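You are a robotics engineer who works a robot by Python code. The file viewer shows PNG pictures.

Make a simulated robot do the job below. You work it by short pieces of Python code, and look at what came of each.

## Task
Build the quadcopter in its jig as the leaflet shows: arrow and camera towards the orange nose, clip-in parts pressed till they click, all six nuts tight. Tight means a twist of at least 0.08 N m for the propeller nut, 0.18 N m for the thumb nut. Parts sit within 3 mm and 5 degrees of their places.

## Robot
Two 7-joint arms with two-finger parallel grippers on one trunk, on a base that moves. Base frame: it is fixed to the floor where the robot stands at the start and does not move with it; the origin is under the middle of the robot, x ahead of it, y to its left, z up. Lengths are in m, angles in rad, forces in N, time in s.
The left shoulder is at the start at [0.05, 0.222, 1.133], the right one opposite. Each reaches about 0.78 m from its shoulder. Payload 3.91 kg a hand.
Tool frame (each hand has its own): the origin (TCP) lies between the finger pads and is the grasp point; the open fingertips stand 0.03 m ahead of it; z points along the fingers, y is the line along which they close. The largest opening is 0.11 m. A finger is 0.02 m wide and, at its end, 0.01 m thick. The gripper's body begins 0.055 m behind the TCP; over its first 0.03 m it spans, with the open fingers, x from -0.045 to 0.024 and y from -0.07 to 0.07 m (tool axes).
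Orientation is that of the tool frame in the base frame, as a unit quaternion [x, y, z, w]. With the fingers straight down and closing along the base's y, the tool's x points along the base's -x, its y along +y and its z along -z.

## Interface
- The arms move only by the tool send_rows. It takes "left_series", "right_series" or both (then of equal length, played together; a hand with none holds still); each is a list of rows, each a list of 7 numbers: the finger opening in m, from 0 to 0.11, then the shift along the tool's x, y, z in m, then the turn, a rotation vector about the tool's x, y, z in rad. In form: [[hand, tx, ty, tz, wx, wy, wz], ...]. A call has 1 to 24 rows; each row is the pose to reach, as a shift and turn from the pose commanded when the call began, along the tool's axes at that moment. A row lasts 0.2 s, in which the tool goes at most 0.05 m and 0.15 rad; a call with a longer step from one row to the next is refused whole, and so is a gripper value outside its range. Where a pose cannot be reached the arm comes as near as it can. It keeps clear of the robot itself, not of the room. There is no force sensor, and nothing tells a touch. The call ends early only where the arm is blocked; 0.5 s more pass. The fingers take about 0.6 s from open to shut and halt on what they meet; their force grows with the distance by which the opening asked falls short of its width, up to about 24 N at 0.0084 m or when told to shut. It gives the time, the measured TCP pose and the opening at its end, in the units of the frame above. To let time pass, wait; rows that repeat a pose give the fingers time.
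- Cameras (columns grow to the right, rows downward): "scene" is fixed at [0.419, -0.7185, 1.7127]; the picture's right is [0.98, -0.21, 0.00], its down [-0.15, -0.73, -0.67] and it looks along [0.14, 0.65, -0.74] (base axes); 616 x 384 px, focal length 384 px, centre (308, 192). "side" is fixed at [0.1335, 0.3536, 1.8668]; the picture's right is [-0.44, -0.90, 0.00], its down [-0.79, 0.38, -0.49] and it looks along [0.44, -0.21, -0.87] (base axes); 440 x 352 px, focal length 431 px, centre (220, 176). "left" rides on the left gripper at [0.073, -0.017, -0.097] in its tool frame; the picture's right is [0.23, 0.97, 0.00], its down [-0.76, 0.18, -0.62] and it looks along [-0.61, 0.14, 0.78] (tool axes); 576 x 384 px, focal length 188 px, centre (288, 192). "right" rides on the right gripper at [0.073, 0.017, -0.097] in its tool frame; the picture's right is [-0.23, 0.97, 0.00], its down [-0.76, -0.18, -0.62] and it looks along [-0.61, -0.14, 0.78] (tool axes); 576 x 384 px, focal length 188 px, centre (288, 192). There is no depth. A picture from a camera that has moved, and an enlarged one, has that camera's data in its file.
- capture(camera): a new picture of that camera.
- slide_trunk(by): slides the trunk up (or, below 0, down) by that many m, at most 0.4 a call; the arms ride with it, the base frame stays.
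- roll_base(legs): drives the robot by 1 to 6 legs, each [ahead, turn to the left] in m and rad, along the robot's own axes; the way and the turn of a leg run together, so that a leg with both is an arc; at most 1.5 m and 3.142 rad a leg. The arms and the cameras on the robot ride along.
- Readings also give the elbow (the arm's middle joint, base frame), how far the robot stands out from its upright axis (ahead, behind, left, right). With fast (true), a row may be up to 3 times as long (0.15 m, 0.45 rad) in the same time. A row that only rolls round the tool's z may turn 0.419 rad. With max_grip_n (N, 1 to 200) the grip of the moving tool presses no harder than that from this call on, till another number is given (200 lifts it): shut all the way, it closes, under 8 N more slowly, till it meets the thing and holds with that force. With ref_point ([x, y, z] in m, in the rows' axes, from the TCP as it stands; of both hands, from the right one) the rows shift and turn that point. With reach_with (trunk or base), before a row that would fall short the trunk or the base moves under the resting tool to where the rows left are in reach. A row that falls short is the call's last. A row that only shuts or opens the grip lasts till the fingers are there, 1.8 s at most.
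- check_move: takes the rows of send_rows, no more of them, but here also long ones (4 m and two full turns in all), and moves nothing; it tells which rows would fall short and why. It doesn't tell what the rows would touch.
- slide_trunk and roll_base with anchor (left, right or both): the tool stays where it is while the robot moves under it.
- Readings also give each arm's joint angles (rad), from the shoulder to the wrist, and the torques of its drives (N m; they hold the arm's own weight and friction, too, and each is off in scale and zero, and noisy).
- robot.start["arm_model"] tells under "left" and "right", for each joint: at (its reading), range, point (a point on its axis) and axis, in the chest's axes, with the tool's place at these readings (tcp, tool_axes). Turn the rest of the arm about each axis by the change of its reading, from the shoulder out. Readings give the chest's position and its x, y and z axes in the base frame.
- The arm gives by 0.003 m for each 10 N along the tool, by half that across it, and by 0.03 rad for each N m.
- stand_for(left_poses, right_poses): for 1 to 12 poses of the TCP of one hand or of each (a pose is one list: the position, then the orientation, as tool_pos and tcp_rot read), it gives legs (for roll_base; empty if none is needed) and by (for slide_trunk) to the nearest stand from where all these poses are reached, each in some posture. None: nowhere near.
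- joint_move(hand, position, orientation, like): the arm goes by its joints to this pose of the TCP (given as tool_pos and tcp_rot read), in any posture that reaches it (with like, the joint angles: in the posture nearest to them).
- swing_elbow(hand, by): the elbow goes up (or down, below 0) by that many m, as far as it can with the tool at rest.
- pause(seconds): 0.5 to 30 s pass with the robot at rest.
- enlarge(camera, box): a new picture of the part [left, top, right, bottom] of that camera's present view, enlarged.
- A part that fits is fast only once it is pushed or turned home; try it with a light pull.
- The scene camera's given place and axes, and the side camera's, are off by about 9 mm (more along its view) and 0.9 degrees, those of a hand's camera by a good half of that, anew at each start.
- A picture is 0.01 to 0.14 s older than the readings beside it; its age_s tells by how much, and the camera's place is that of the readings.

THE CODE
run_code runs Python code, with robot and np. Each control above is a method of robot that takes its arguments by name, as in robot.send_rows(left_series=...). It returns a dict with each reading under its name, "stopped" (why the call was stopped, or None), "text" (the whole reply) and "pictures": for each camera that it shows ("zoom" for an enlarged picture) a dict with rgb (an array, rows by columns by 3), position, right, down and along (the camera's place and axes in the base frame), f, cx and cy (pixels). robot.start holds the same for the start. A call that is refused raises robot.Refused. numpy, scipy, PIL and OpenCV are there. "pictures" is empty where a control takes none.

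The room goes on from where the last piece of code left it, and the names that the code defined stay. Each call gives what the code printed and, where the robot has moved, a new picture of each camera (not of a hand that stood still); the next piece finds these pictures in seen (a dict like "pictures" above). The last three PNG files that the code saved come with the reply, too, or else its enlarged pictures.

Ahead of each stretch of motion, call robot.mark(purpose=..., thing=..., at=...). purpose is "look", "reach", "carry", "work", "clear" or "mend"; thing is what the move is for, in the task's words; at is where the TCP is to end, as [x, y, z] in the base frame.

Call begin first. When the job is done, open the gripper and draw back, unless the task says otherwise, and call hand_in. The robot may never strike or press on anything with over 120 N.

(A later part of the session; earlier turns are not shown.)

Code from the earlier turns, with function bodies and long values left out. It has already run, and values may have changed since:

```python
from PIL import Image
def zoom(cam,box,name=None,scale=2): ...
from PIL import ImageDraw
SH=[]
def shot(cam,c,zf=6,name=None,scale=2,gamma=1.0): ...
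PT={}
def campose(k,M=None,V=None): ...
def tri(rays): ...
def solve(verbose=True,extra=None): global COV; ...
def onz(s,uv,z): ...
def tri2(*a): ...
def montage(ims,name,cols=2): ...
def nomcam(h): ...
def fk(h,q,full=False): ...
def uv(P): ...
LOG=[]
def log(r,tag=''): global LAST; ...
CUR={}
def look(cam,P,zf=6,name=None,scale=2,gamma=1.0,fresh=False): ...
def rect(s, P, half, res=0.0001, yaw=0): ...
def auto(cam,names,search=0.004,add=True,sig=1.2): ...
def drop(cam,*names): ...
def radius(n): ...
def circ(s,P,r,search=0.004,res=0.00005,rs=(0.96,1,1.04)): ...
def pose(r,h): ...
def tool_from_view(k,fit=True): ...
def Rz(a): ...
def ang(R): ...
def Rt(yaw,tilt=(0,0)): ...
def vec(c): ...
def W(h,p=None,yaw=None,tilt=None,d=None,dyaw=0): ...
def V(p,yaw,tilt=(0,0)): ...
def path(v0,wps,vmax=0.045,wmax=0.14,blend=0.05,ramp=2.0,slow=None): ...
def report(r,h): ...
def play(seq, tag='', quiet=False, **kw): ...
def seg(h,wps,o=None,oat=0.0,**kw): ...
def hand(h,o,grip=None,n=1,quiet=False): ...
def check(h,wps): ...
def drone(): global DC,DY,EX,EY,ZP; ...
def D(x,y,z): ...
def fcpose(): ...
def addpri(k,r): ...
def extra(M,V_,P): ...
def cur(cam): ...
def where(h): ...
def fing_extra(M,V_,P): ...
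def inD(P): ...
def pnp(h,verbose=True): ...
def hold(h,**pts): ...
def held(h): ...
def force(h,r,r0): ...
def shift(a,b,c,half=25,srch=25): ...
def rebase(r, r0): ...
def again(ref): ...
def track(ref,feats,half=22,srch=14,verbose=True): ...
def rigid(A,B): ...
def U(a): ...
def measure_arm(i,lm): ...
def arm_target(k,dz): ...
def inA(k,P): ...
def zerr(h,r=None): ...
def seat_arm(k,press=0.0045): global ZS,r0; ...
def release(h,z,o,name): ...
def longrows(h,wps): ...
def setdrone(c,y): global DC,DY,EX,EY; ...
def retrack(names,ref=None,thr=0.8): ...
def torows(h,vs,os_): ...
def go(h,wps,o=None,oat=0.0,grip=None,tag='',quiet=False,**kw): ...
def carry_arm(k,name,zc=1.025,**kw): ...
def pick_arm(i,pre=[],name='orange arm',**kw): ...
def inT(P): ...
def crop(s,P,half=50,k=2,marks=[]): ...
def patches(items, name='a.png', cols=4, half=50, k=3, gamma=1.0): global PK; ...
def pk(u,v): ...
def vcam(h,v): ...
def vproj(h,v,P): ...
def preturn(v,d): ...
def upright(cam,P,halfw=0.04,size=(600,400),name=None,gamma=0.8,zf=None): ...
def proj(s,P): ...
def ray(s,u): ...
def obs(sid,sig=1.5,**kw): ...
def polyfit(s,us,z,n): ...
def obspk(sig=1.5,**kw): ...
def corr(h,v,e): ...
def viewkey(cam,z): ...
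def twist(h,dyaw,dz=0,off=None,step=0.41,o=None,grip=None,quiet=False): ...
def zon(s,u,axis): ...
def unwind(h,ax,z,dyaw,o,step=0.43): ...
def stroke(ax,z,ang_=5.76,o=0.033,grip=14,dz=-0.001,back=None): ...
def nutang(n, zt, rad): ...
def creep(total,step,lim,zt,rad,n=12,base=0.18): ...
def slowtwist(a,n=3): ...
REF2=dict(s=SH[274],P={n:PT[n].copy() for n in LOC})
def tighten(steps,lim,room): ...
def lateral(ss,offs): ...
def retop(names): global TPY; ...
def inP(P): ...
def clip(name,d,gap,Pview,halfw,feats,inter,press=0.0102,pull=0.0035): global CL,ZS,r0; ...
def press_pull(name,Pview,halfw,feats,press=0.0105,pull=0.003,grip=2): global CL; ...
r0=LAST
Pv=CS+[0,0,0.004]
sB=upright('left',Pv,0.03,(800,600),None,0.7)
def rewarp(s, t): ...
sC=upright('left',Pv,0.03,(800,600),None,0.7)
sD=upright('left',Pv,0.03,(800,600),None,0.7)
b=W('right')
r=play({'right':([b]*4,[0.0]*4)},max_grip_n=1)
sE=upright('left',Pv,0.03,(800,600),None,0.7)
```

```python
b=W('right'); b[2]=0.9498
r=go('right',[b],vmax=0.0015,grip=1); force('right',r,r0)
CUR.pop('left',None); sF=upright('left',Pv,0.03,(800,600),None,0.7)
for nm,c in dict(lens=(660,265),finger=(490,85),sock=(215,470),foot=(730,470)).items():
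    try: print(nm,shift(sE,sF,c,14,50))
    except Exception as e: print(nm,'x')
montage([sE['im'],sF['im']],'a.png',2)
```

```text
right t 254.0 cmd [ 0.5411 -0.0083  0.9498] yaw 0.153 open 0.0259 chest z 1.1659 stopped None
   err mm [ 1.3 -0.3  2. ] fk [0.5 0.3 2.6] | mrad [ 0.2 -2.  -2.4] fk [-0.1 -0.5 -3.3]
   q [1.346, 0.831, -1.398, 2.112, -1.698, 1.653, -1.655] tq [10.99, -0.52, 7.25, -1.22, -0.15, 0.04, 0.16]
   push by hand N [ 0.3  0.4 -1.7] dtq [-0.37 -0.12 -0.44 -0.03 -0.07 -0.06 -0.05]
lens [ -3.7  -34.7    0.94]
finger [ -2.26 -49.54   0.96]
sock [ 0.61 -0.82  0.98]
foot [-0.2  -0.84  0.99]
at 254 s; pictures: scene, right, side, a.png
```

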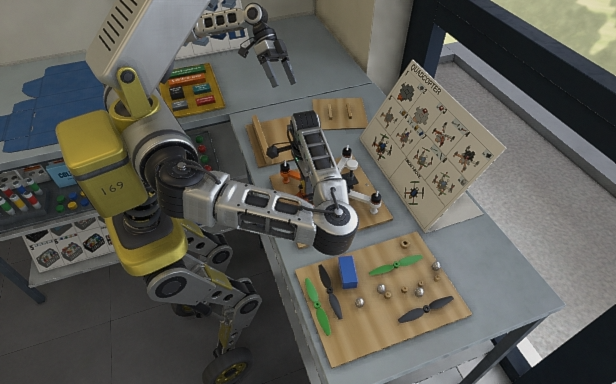

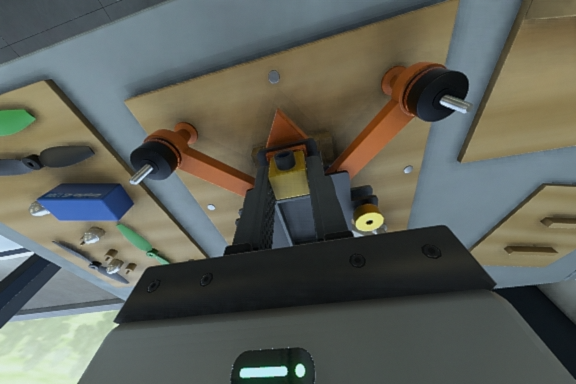

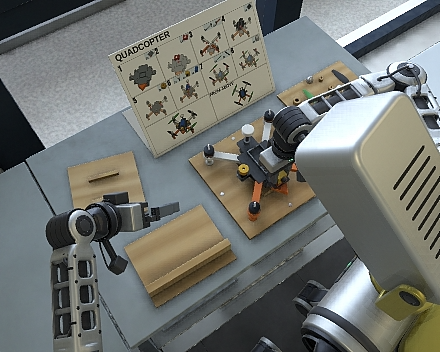

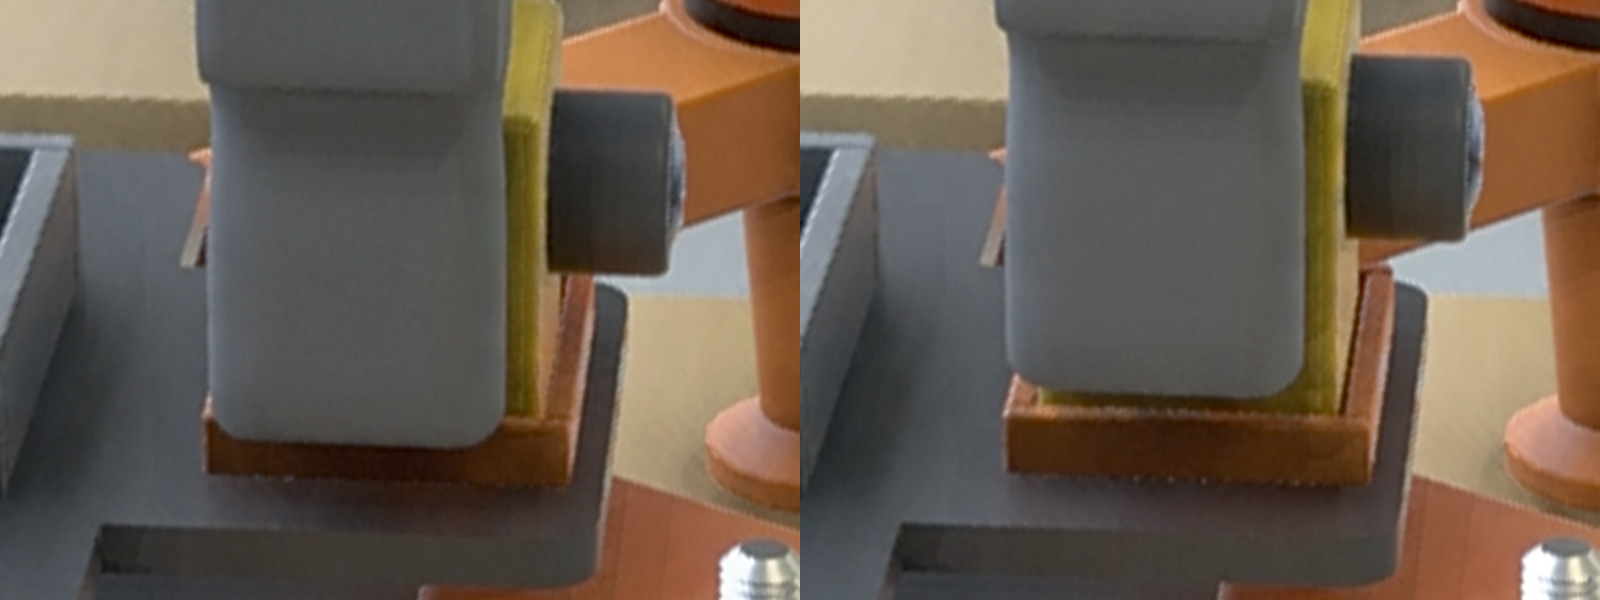

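```python
print(LOG[-1].keys())
L=LOG
def Fz(r,r0,h='right'):
    q=r[h+'_joint angles']; p,R,pts,ax=fk(h,q,True); A=np.array(r['chest axes']).T
    J=np.array([A@np.cross(a,p-pt) for a,pt in zip(ax,pts)])
    dt=np.array(r[h+'_joint torques'])-np.array(r0[h+'_joint torques']); w=1/np.array([.5,.5,.4,.4,.1,.1,.1])
    return np.linalg.lstsq(J*w[:,None],dt*w,rcond=None)[0]
print(len(L))
ref=None
for i,e in enumerate(L):
    r=e.get('r',e)
    if 'cmd' not in e or 'right' not in e['cmd']: continue
    if r['time_s']<195: continue
    c=e['cmd']['right']
    if ref is None or np.linalg.norm(c[:2]-refc[:2])>0.01: ref=r; refc=c
    print(i,r['time_s'],np.round(c[[0,1,2,5]],4),'err',np.round(1000*(np.array(r['right_tool_pos'])-c[:3]),1),'o',r['right_opening'],'F',np.round(Fz(r,ref),1))
sF['im'].save('a.png')
```

```text
dict_keys(['stopped', 'time_s', 'left_tool_pos', 'left_tcp_rot', 'left_opening', 'left_joint angles', 'left_joint torques', 'left_elbow', 'right_tool_pos', 'right_tcp_rot', 'right_opening', 'right_joint angles', 'right_joint torques', 'right_elbow', "right joints allow a turn about the tool's z of", 'trunk travel left (down, up)', 'robot x, y, heading', 'stands out', 'chest position', 'chest axes', 'tag', 'cams', 'cmd'])
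149
106 195.8 [ 0.6168 -0.0559  0.9474 -4.4978] err [0.4 0.3 2.3] o 0.0233 F [0. 0. 0.]
107 199.7 [ 0.6168 -0.0559  0.9475  1.    ] err [-1.  -0.6  2.4] o 0.0325 F [0.3 0.4 0.6]
108 200.6 [ 0.6168 -0.0559  0.9475  1.    ] err [-0.5 -0.4  2.8] o 0.0234 F [-1.9  1.1  0.6]
109 202.1 [ 0.6168 -0.0559  0.9475  0.4   ] err [-0.5 -0.7  2.7] o 0.0234 F [0.2 0.9 0.3]
110 203.4 [ 0.6168 -0.0559  0.9475 -0.2   ] err [-0.5 -1.   2.5] o 0.0234 F [ 0.2  0.9 -2.4]
111 204.7 [ 0.6168 -0.0559  0.9475 -0.8   ] err [-0.5  0.8  0.6] o 0.0234 F [0.7 3.  0.1]
112 206.0 [ 0.6168 -0.0559  0.9475 -1.4   ] err [-1.   0.3  0.4] o 0.0234 F [-1.7  2.   0.5]
113 207.3 [ 0.6168 -0.0559  0.9475 -2.    ] err [-0.9  0.7  0.4] o 0.0234 F [ 0.9  3.2 -0.1]
114 208.6 [ 0.6168 -0.0559  0.9475 -2.6   ] err [-0.8  1.   0.3] o 0.0237 F [1.  2.7 0.7]
115 209.1 [ 0.6168 -0.0559  0.9475 -2.6   ] err [-0.1  0.5  2.3] o 0.0424 F [0.4 0.1 0.9]
116 211.8 [ 0.7669 -0.2037  0.9576 -1.8   ] err [-1.1 -1.1  1.7] o 0.0424 F [0. 0. 0.]
117 212.8 [ 0.7668 -0.2043  0.9331 -1.8   ] err [ 0.5 -1.5  1.1] o 0.0424 F [-0.2 -0.3  0.1]
118 213.4 [ 0.7668 -0.2043  0.9331 -1.8   ] err [ 0.4 -1.5  1.2] o 0.0302 F [-0.3 -0.4  0.2]
119 216.3 [ 0.6749  0.013   1.0024 -1.8   ] err [1.4 1.6 1. ] o 0.0302 F [0. 0. 0.]
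120 217.7 [ 0.674   0.0115  0.9924 -1.8   ] err [1.7 0.3 1.1] o 0.0302 F [ 0.3  0.3 -0.1]
121 218.9 [ 0.674   0.0115  0.9799 -1.8   ] err [ 0.1 -0.5  8.3] o 0.0302 F [  1.5   1.7 -12.7]
122 220.2 [ 0.674   0.0115  0.9912 -1.8   ] err [-0.6 -0.7  0.9] o 0.0302 F [-0.5  0.   0.6]
123 221.0 [ 0.674   0.0115  1.0004 -1.8   ] err [ 0.9 -1.   0.9] o 0.0302 F [-0.3  0.   0.5]
124 222.1 [ 0.674   0.0115  0.9924 -1.8   ] err [ 1.8 -0.6  1. ] o 0.0302 F [ 0.1  0.2 -0.5]
125 223.2 [ 0.674   0.0115  0.9769 -1.8   ] err [ 0.3 -0.  11.4] o 0.0302 F [  1.3   2.9 -17.8]
126 224.3 [ 0.674   0.0115  0.9872 -1.8   ] err [ 0.4 -0.1  1.2] o 0.0302 F [-0.5 -0.9  2.9]
127 225.7 [ 0.674   0.0115  0.9912 -1.8   ] err [ 0.9  0.2 -1.2] o 0.0312 F [ 0.8 -0.   5.3]
128 226.4 [ 0.674   0.0115  0.9892 -1.8   ] err [ 1.3 -0.4  1.6] o 0.0443 F [-0.3  0.3 -0.6]
129 229.1 [ 0.686  -0.2243  0.926  -2.0448] err [0.6 0.6 1.7] o 0.0372 F [0. 0. 0.]
130 230.3 [ 0.6865 -0.2248  0.8987 -2.0425] err [-1.4 -0.9  0.8] o 0.0372 F [ 0.8  0.3 -1.3]
131 230.9 [ 0.6865 -0.2248  0.8987 -2.0425] err [-1.3 -0.9  0.8] o 0.0252 F [ 0.2  0.2 -0.7]
132 234.4 [ 0.5413 -0.0072  0.9603  0.1526] err [ 0.3  0.4 -0.2] o 0.0249 F [0. 0. 0.]
133 235.3 [ 0.5413 -0.0076  0.9546  0.1526] err [0.4 0.3 3.4] o 0.0249 F [ 0.4  1.2 -5. ]
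134 236.4 [ 0.5413 -0.0076  0.9434  0.1526] err [1.  0.5 9.7] o 0.0249 F [  1.9   3.6 -18.4]
135 237.6 [ 0.5413 -0.0076  0.9536  0.1526] err [ 1.1  0.5 -0. ] o 0.0249 F [-0.4 -1.   5.1]
136 238.8 [ 0.5413 -0.0076  0.9571  0.1526] err [1.2 0.8 1.9] o 0.0259 F [-0.6 -0.5  1.6]
137 240.1 [ 0.5413 -0.0076  0.9676  0.1526] err [1.5 1.1 1. ] o 0.0251 F [-0.2 -0.3  1.2]
138 241.4 [ 0.5409 -0.0083  0.9526  0.1526] err [1.1 1.4 1.5] o 0.0251 F [ 0.3 -0.2 -0.6]
139 242.7 [ 0.5409 -0.0083  0.9408  0.1526] err [ 1.3  0.4 11.9] o 0.0252 F [  1.7   1.4 -22. ]
140 243.6 [ 0.5409 -0.0083  0.9483  0.1526] err [1.4 0.5 4.3] o 0.025 F [ 0.1 -1.4 -6.3]
141 245.5 [ 0.5409 -0.0083  0.9543  0.1526] err [0.8 0.1 1.2] o 0.0259 F [-0.2 -0.4  1.1]
142 247.0 [ 0.5409 -0.0083  0.99    0.1526] err [ 1.4 -0.1  1. ] o 0.0249 F [-0.1 -0.3  1.2]
143 248.6 [ 0.5409 -0.0083  0.9565  0.1526] err [0.3 0.  1.3] o 0.0249 F [-0.6 -0.6  2.4]
144 249.8 [ 0.5411 -0.0083  0.949   0.1526] err [1.1 0.3 2.4] o 0.0249 F [ 0.3  0.5 -3. ]
145 251.0 [ 0.5411 -0.0083  0.937   0.1526] err [ 0.9 -0.3 10.8] o 0.0254 F [  2.9   3.3 -22.7]
146 252.0 [ 0.5411 -0.0083  0.9447  0.1526] err [ 1.  -0.3  2.8] o 0.0252 F [-1.  -0.1 -3.3]
147 252.9 [ 0.5411 -0.0083  0.946   0.1526] err [ 1.  -0.3  1.5] o 0.0258 F [-0.2 -0.4  0.3]
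148 254.0 [ 0.5411 -0.0083  0.9498  0.1526] err [ 1.3 -0.3  2. ] o 0.0259 F [-0.3 -0.3  0.8]
at 254 s; pictures: a.png
```

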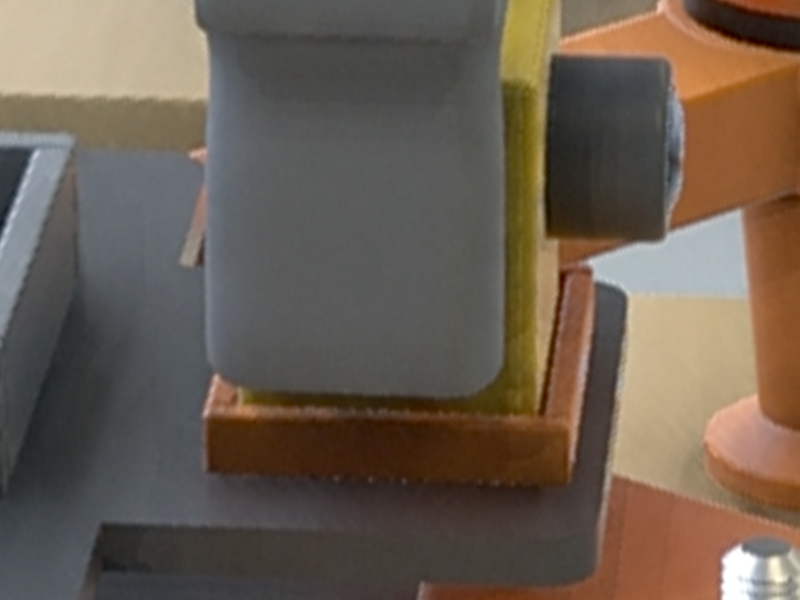

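```python
robot.mark(purpose='mend',thing='camera',at=[0.5412,-0.0080,0.951])
a=W('right'); a[2]=0.972; b=W('right'); b[2]=0.9510; b[0]=0.5412; b[1]=-0.0080
v=W('right'); vs=[v]+path(v,[a],vmax=0.012)+path(a,[b],vmax=0.012,slow=(0.004,0.003))
r=play({'right':(vs,[0.0]*len(vs))},max_grip_n=12); force('right',r,r0)
CUR.pop('left',None); sG=upright('left',Pv,0.03,(800,600),None,0.7)
def cmpC(a,b,srch=70):
    o={}
    for nm,c in dict(lens=(660,265),sock=(215,470),sock2=(565,480),foot=(700,470)).items():
        try: o[nm]=shift(a,b,c,14,srch if nm=='lens' else 25); 
        except Exception as e: o[nm]=None
    print(o); print('above seat mm',-(o['lens'][1]-o['sock2'][1])/12.1)
cmpC(sE,sG)
montage([sE['im'],sG['im']],'a.png',2)
```

```text
right t 256.5 cmd [ 0.5412 -0.008   0.951 ] yaw 0.153 open 0.0254 chest z 1.1658 stopped None
   err mm [ 0.6 -0.1  1.5] fk [-0.1 -0.6  2.1] | mrad [ 0.2 -2.  -2.4] fk [ 0.4  0.6 -2.8]
   q [1.344, 0.833, -1.393, 2.115, -1.696, 1.656, -1.655] tq [10.27, 0.09, 7.25, -1.17, -0.27, -0.07, 0.17]
   push by hand N [ 0.9  0.8 -3.2] dtq [-1.09  0.49 -0.44  0.02 -0.19 -0.17 -0.04]
{'lens': array([  2.56, -51.37,   0.95]), 'sock': array([ 1.56, -0.06,  0.95]), 'sock2': array([  3.15, -11.92,   0.9 ]), 'foot': array([1.34, 2.72, 0.7 ])}
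above seat mm 3.2603305785123964
at 257 s; pictures: scene, side, a.png
```

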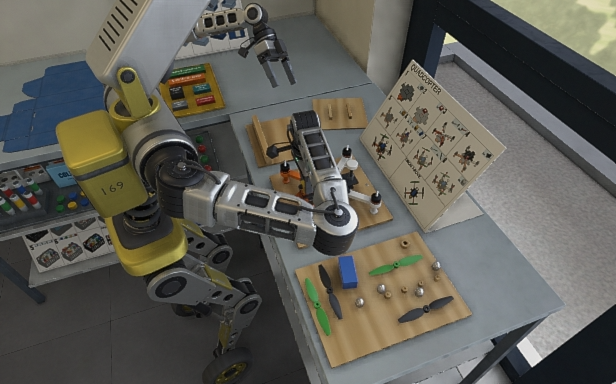

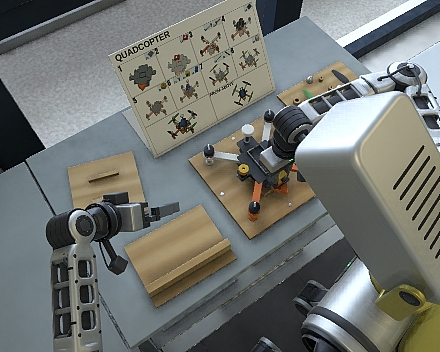

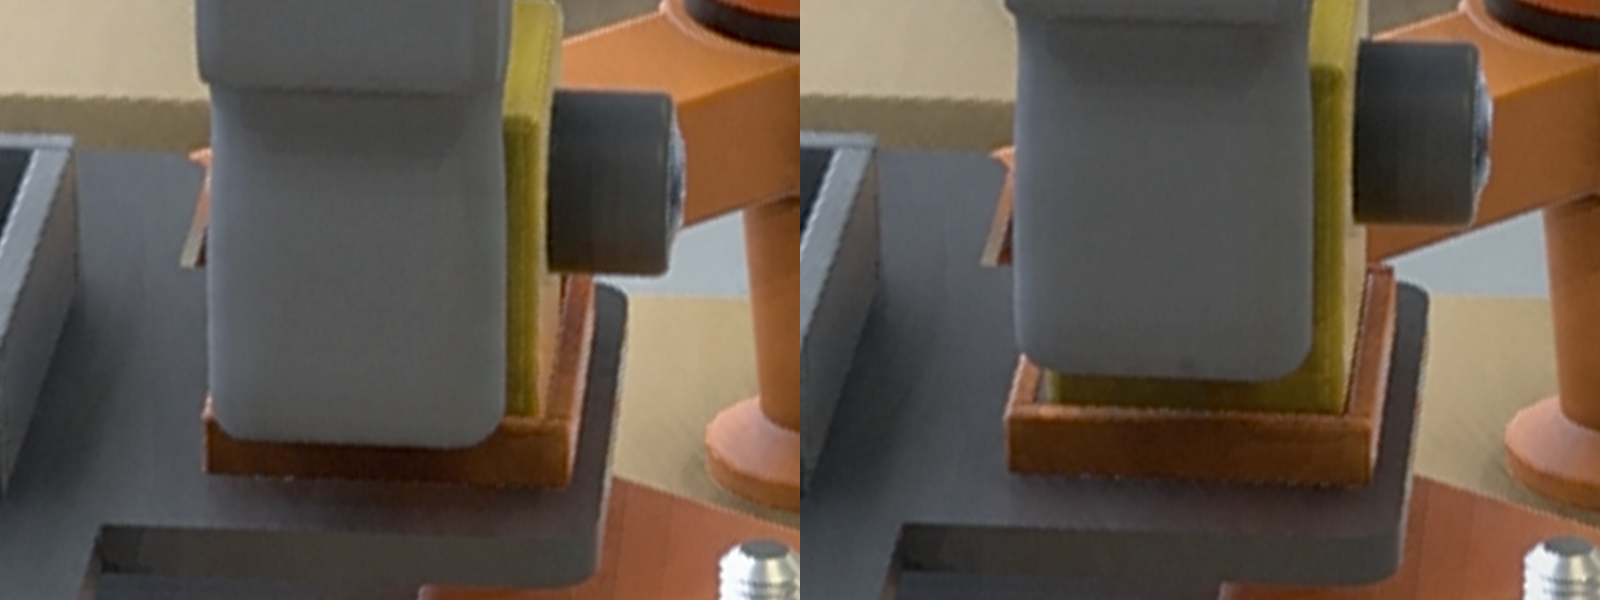

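```python
b=W('right'); b[2]=0.9503
r=play({'right':([b,b,b],[0.0,0.031,0.031])}); force('right',r,r0)
CUR.pop('left',None); sH=upright('left',Pv,0.03,(800,600),None,0.7)
def cmpC(a,b,srch=70):
    o={}
    for nm,c in dict(lens=(660,265),sock=(215,470),plate=(105,530)).items():
        try: o[nm]=shift(a,b,c,14,srch if nm=='lens' else 25); 
        except Exception as e: o[nm]=None
    print(o); print('above seat mm',-(o['lens'][1]-o['sock'][1])/12.1)
cmpC(sE,sH)
montage([sE['im'],sH['im']],'a.png',2)
```

```text
right t 257.6 cmd [ 0.5412 -0.008   0.9503] yaw 0.153 open 0.031 chest z 1.1658 stopped None
   err mm [ 0.7 -1.3  1. ] fk [-0.  -0.8  1.6] | mrad [ 0.   0.  -4.4] fk [-0.8 -0.5 -2.9]
   q [1.342, 0.833, -1.395, 2.115, -1.7, 1.655, -1.655] tq [10.63, -0.13, 7.2, -1.27, -0.16, 0.02, 0.13]
   push by hand N [ 0.4  0.4 -2.4] dtq [-0.73  0.27 -0.49 -0.08 -0.08 -0.08 -0.08]
{'lens': array([  0.31, -15.33,   1.  ]), 'sock': array([ 1.95, -1.  ,  0.98]), 'plate': array([ 1.67, -1.54,  0.98])}
above seat mm 1.184297520661157
at 258 s; pictures: scene, right, side, a.png
```

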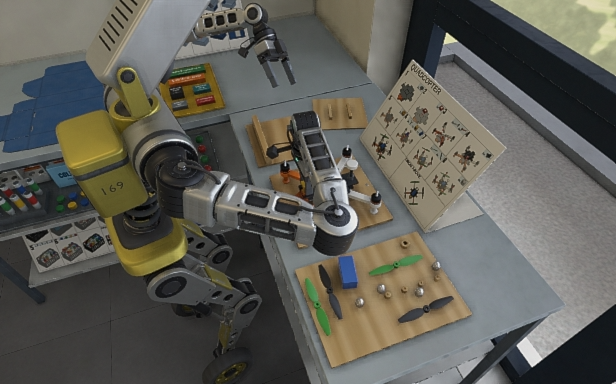

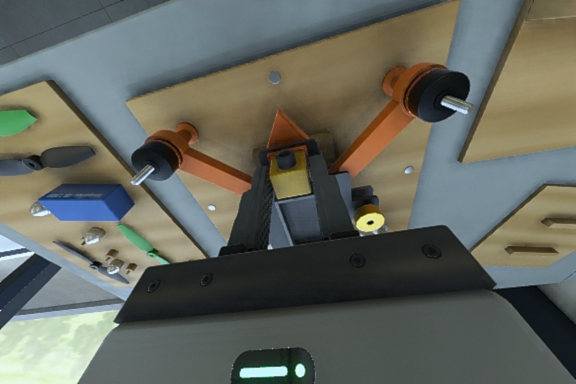

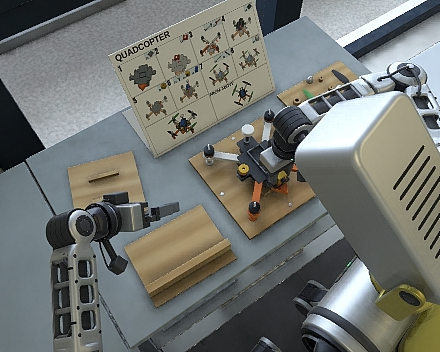

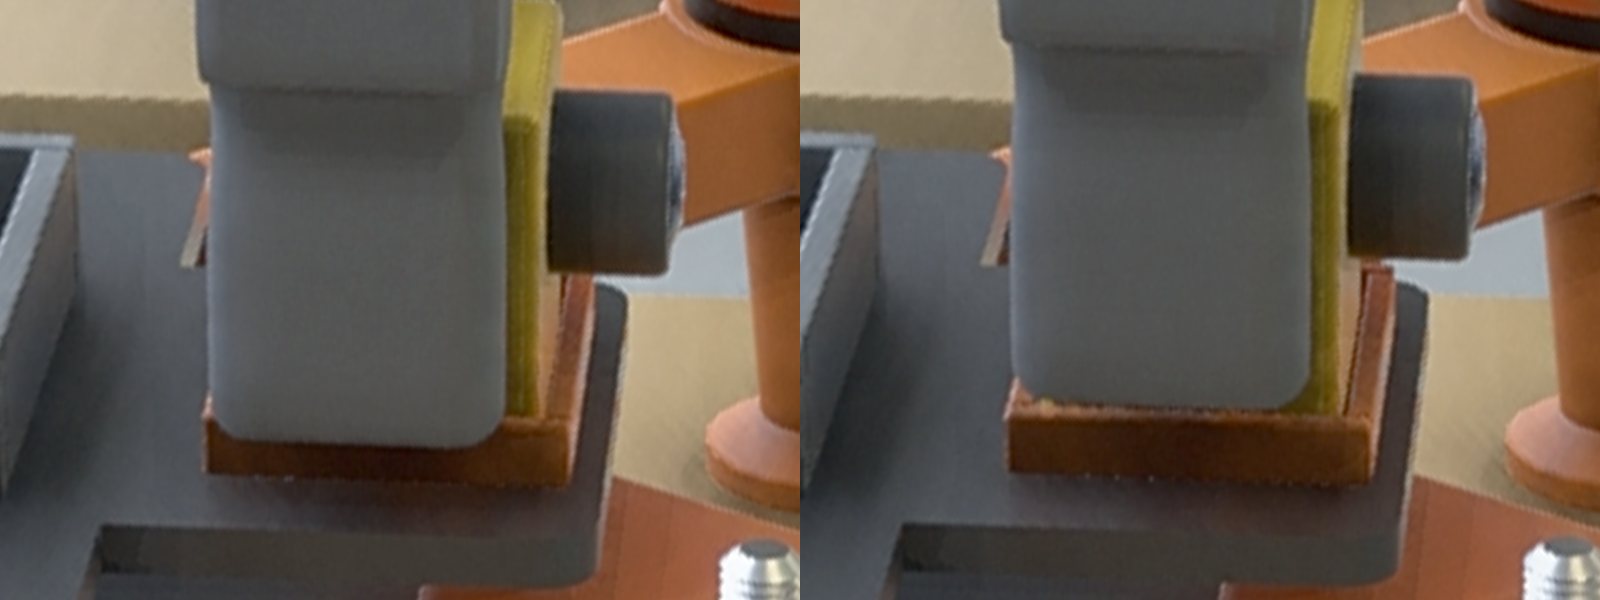

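```python
robot.mark(purpose='work',thing='camera',at=[0.5412,-0.0080,0.949])
hand('right',0.0,grip=200,quiet=True)
b=W('right'); b[2]=0.9385
r=go('right',[b],vmax=0.004,grip=200); force('right',r,r0)
CUR.pop('left',None); sI=upright('left',Pv,0.03,(800,600),None,0.7); cmpC(sE,sI)
za=r['right_tool_pos'][2]
b[2]=za-0.001-0.0025
vs=path(W('right'),[b],vmax=0.004)
r=play({'right':(vs+[b],[0.0]*len(vs)+[0.034])}); force('right',r,r0)
CUR.pop('left',None); sJ=upright('left',Pv,0.03,(800,600),None,0.7); cmpC(sE,sJ)
montage([sH['im'],sJ['im']],'a.png',2)
```

```text
right t 259.3 cmd [ 0.5412 -0.008   0.9385] yaw 0.153 open 0.025 chest z 1.1666 stopped None
   err mm [ 0.4 -0.7 12.5] fk [ 1.8  0.1 12.8] | mrad [ 0.3 -4.  -4.4] fk [ 1.1 -5.2 -5.4]
   q [1.337, 0.831, -1.396, 2.11, -1.709, 1.651, -1.656] tq [4.33, -0.57, 1.77, -2.11, -0.65, -0.79, 0.15]
   push by hand N [  2.6   4.7 -24.9] dtq [-7.03 -0.17 -5.92 -0.92 -0.57 -0.89 -0.06]
{'lens': array([ 3.92, -4.26,  1.  ]), 'sock': array([ 3.64, -3.56,  0.97]), 'plate': array([ 1.12, -5.25,  0.97])}
above seat mm 0.05785123966942147
right t 260.8 cmd [ 0.5412 -0.008   0.9475] yaw 0.153 open 0.0337 chest z 1.1642 stopped None
   err mm [0.7 1.  1.6] fk [ 0.6  0.2 -0.2] | mrad [ 0.1 -2.  -4.4] fk [ 0.9 -1.  -4.1]
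   q [1.335, 0.831, -1.398, 2.114, -1.709, 1.649, -1.653] tq [10.28, -0.19, 7.22, -1.52, -0.18, -0.03, 0.15]
   push by hand N [ 0.6  0.7 -3.1] dtq [-1.08  0.21 -0.47 -0.33 -0.1  -0.13 -0.06]
{'lens': array([-7.13,  3.4 ,  1.  ]), 'sock': array([-6.83,  3.12,  0.98]), 'plate': array([-6.67,  3.15,  0.99])}
above seat mm -0.02314049586776858
at 261 s; pictures: scene, right, side, a.png
```

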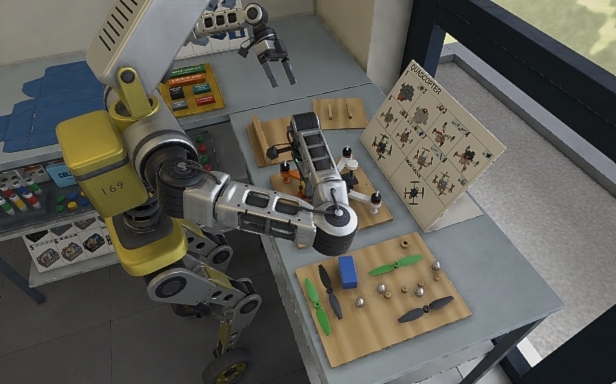

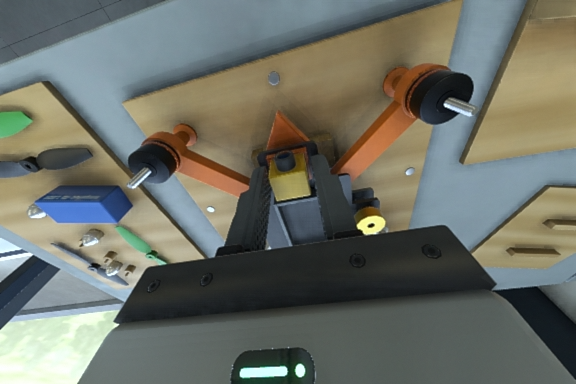

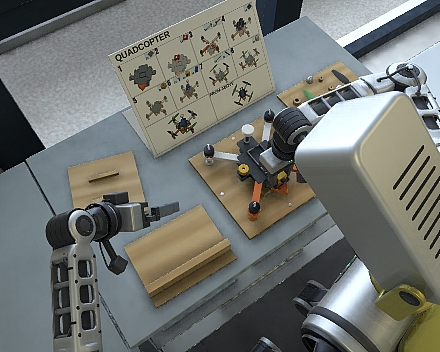

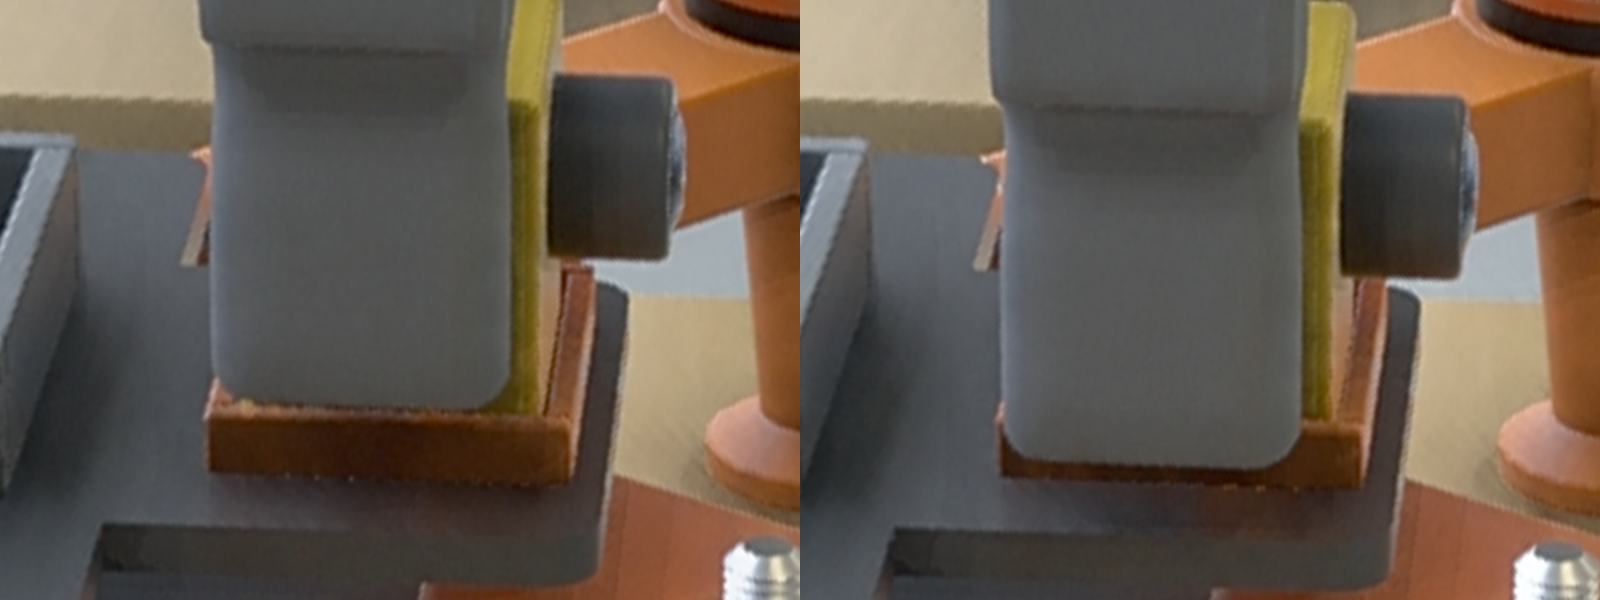

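```python
for k in ['batNL','batFL','batFR','batNR','bNL','bFL','bFR','bNR','G1','K1','G2','K2','g1','g2','g3','g4','mNL','mNR','mFL','mFR']: print(k,PT.get(k))
print(sorted(PT))
CUR.pop('scene',None); CUR.pop('right',None)
BC=np.mean([PT[k] for k in ['batNL','batFL','batFR','batNR']],0)
def drawpts(s,names,col=(255,0,0)):
    im=s['im'].copy(); d=ImageDraw.Draw(im)
    for n in names:
        P=PT[n] if isinstance(n,str) else n
        u=proj(s,P)[0]; d.line([u[0]-5,u[1],u[0]+5,u[1]],fill=col); d.line([u[0],u[1]-5,u[0],u[1]+5],fill=col)
    return im
s=look('scene',BC,6,None,1.5); drawpts(s,['batNL','batFL','batFR','batNR','G1','K1']).save('a.png')
s=look('right',BC,4,None,1.5); drawpts(s,['batNL','batFL','batFR','batNR','G1','K1']).save('b.png')
```

```text
batNL [ 0.5823 -0.2219  0.889 ]
batFL [ 0.6167 -0.2251  0.889 ]
batFR [ 0.6101 -0.2971  0.889 ]
batNR [ 0.5757 -0.2938  0.889 ]
bNL [0.5645 0.0175 0.9238]
bFL [0.6447 0.0297 0.9232]
bFR [ 0.6506 -0.0125  0.9232]
bNR [ 0.5709 -0.024   0.9238]
G1 [ 0.5066 -0.3242  0.8664]
K1 [ 0.5439 -0.2937  0.8665]
G2 [ 0.7243 -0.2573  0.8664]
K2 [ 0.7528 -0.3825  0.8664]
g1 [ 0.6752 -0.3334  0.8755]
g2 [ 0.7195 -0.3269  0.8755]
g3 [ 0.764  -0.3202  0.8755]
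g4 [ 0.8086 -0.3135  0.8755]
mNL [0.4953 0.0854 0.9476]
mNR [ 0.525  -0.1101  0.9475]
mFL [0.6899 0.1158 0.9474]
mFR [ 0.7214 -0.0794  0.9473]
['A1i', 'A1o', 'A1s', 'A2i', 'A2o', 'A2s', 'A3i', 'A3o', 'A3s', 'A4i', 'A4o', 'A4s', 'G1', 'G2', 'K1', 'K2', 'T1', 'T2', 'aL', 'aR', 'aSL', 'aSR', 'aT', 'arF', 'arN', 'arS1', 'arS2', 'arT', 'bFL', 'bFR', 'bNL', 'bNR', 'batFL', 'batFR', 'batNL', 'batNR', 'cFL', 'cFR', 'cNL', 'cNR', 'camA', 'camB', 'camC', 'camD', 'fFL', 'fFR', 'fNL', 'fNR', 'g1', 'g2', 'g3', 'g4', 'h1N', 'h1T', 'kL', 'kR', 'mFL', 'mFR', 'mNL', 'mNR', 'pFLi', 'pFLo', 'pFRi', 'pFRo', 'pNLi', 'pNLo', 'pNRi', 'pNRo', 'sL', 'sR', 'scF', 'scL', 'scN', 'scR', 'tA', 'tL', 'tR']
at 261 s; pictures: a.png, b.png
```

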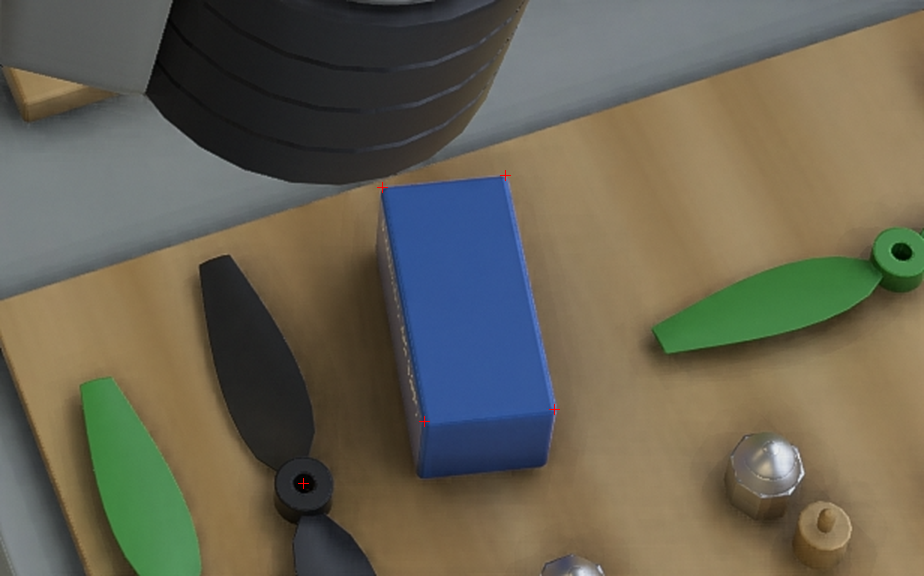

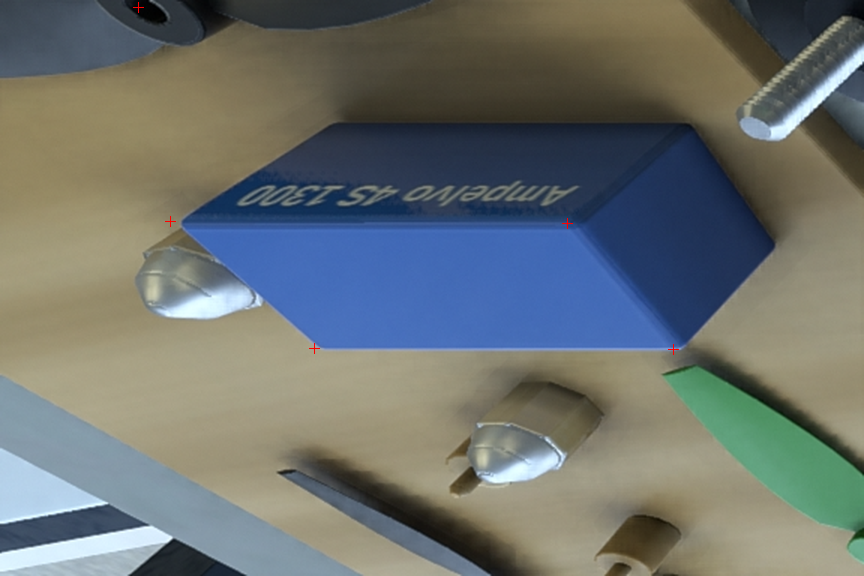

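```python
BY=np.arctan2(*((PT['batNL']+PT['batFL']-PT['batNR']-PT['batFR'])[[1,0]]))-np.pi; print(BC,BY)
robot.mark(purpose='reach',thing='battery',at=[BC[0],BC[1],0.9035])
a=W('right'); a[2]=1.02
m=V([BC[0],BC[1],1.0],BY); b=V([BC[0],BC[1],0.930],BY)
r=go('right',[a,m,b],o=0.048,oat=0.2,grip=200,wmax=0.25,blend=0.04,slow=(0.01,0.015))
ims=auto('right',['K1','G1','G2','K2','scN','scR']); montage(ims,'b.png',3); e=pnp('right')
s=look('right',BC,3,None,1.5); drawpts(s,['batNL','batFL','batFR','batNR']).save('a.png')
```

```text
[ 0.5962 -0.2595  0.889 ] -1.6628504064405973
right t 263.7 cmd [ 0.5962 -0.2595  0.93  ] yaw -1.663 open 0.0481 chest z 1.1608 stopped None
   err mm [-0.7  1.1  1.4] fk [-0.6 -0.1  0.5] | mrad [-4.2  1.6 -2.7] fk [-3.8  1.  -1.8]
   q [1.208, 1.604, -1.358, 2.053, -1.632, 1.436, -0.649] tq [6.18, 2.77, 7.35, -1.55, -0.2, -0.04, 0.11]
pnp {'K1': 3.5, 'G1': 17.5, 'G2': 2.2, 'K2': 10.5}
right true [ 0.5939 -0.2571  0.934 ] true-cmd mm/mrad [-2.3  2.4  4.  -2.3  2.1 -2. ]
at 264 s; pictures: scene, right, side, b.png, a.png
```

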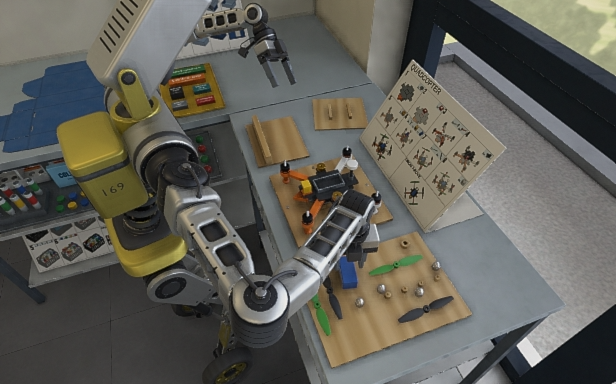

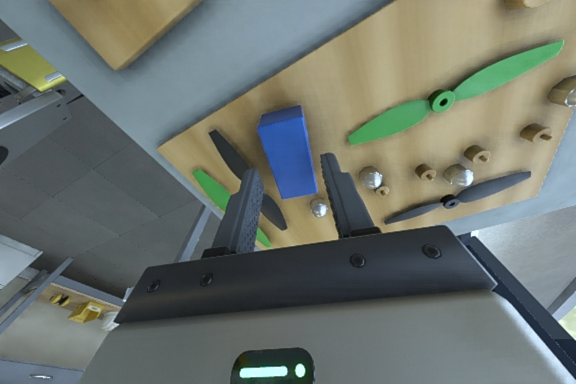

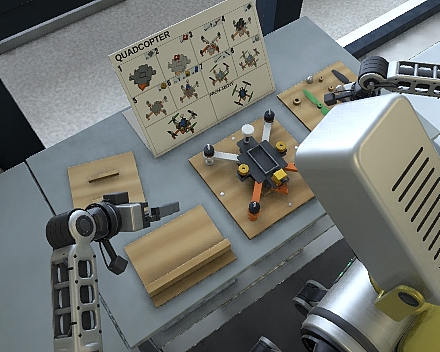

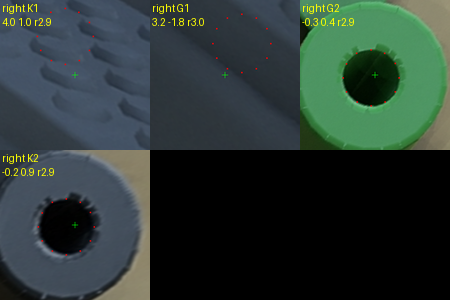

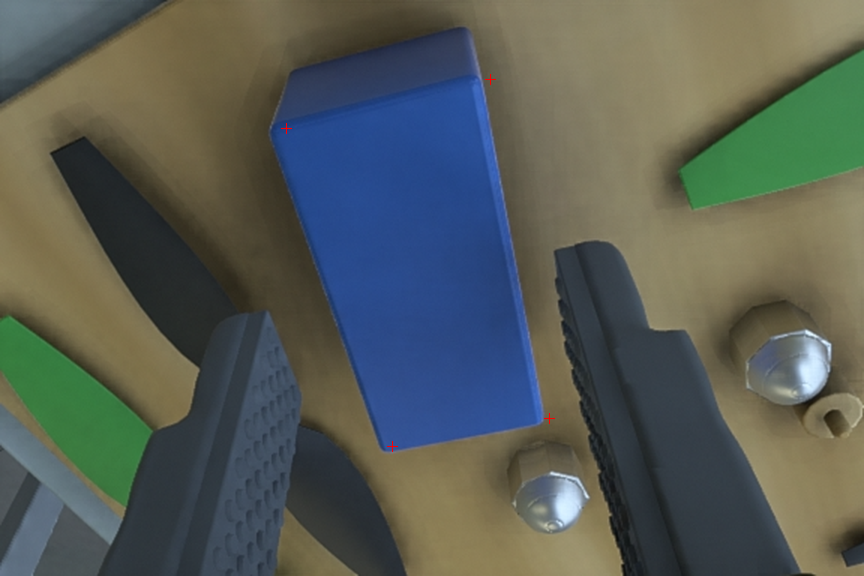

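```python
drop('right','K1'); drop('right','G1'); e=pnp('right')
s=look('right',BC,3,None,1.5); drawpts(s,['batNL','batFL','batFR','batNR']).save('a.png')
NP0={'N1':(0.61,-0.33),'N2':(0.668,-0.311),'N3':(0.755,-0.34),'N4':(0.825,-0.283)}
patches([(c,[*NP0[n],0.872]) for c in('right','scene') for n in NP0],'b.png',4,half=70,k=2,gamma=0.8)
print(REF2['P'].keys())
```

```text
pnp {'G2': 0.1, 'K2': 0.1}
right true [ 0.5959 -0.2586  0.931 ] true-cmd mm/mrad [-0.3  0.9  1.  -4.2  2.  -1.5]
dict_keys(['sL', 'sR', 'tA', 'bNR', 'bNL', 'bFL', 'bFR', 'cNR', 'cNL', 'cFL', 'cFR', 'mNL', 'mNR', 'mFL', 'mFR'])
at 264 s; pictures: a.png, b.png
```

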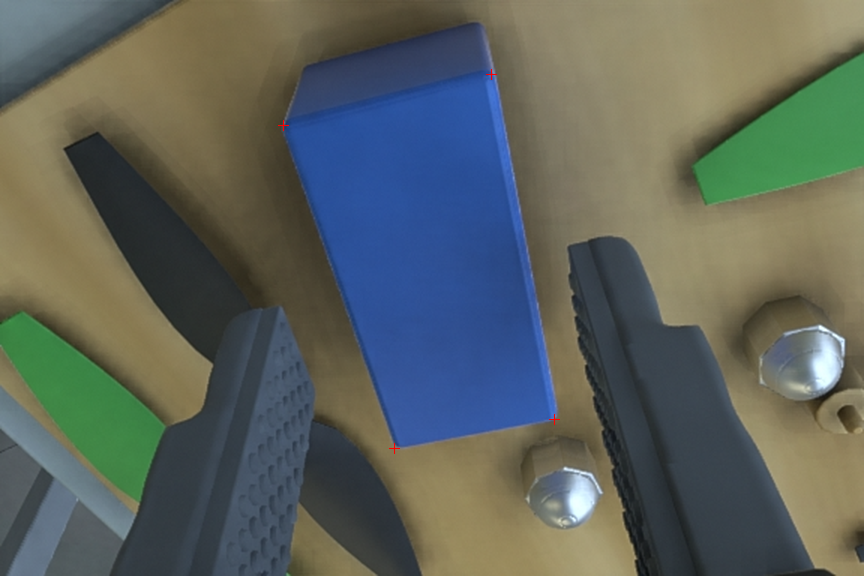

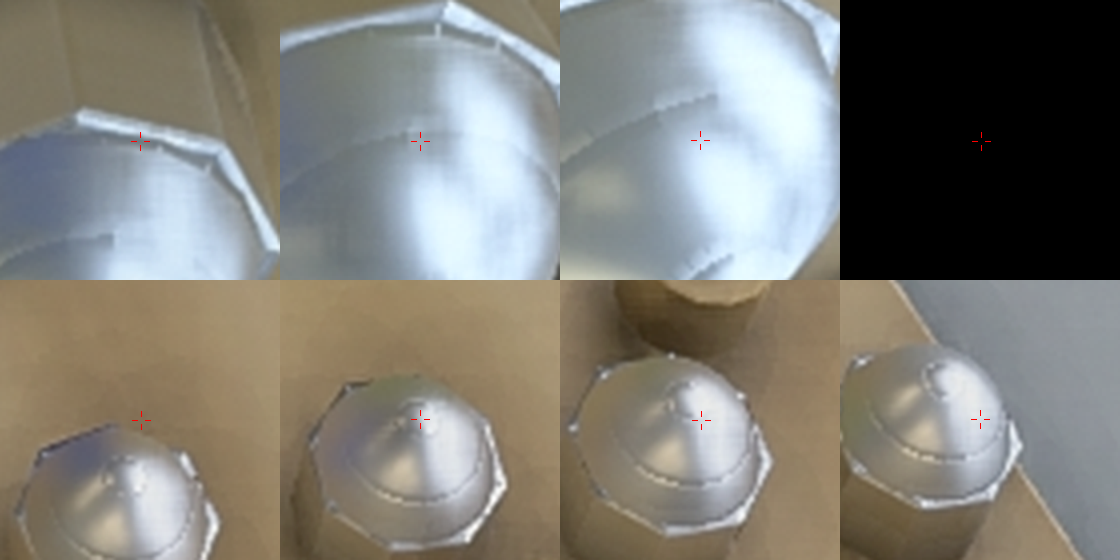

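```python
NS={}
def cropN(s,P,half,k=1):
    u=proj(s,np.array(P))[0]; x,y=int(u[0])-half,int(u[1])-half
    t=dict(s); t['im']=s['im'].crop((x,y,x+2*half,y+2*half)).resize((2*half*k,2*half*k),Image.LANCZOS); t['f']=s['f']*k; t['cx']=(s['cx']-x)*k; t['cy']=(s['cy']-y)*k; t['id']=len(SH); t['raw']=None; SH.append(t); return t
ims=[]
for n in ['N1','N2','N3']:
    s=look('right',[*NP0[n],0.872],6,None,2,0.8); NS[n,'right']=cropN(s,[*NP0[n],0.870],240); ims.append(NS[n,'right']['im'])
for n in ['N1','N2','N3']:
    s=look('scene',[*NP0[n],0.872],6,None,2,0.8); NS[n,'scene']=cropN(s,[*NP0[n],0.868],120,2); ims.append(NS[n,'scene']['im'])
montage(ims,'a.png',3); print({k:v['id'] for k,v in NS.items()})
CUR.pop('side',None)
o,b=track(SH[274],{n:REF2['P'][n] for n in ['bNL','bFL','bFR','bNR','mNL','mNR','mFL','mFR','cNL','cFL']})
b['im'].save('b.png')
```

```text
{('N1', 'right'): 526, ('N2', 'right'): 528, ('N3', 'right'): 530, ('N1', 'scene'): 532, ('N2', 'scene'): 534, ('N3', 'scene'): 536}
   bNL [0.74 0.08] 0.98;   bFL [ 0.89 -0.83] 0.94;   bFR [ 0.33 -0.99] 0.92;   bNR [0.22 0.02] 0.97;   mFL [0.2  1.21] 0.64;   mFR [ 0.8  -0.98] 0.97;   cNL [0.47 0.71] 0.87;   cFL [0.64 0.25] 0.94;
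at 264 s; pictures: a.png, b.png
```

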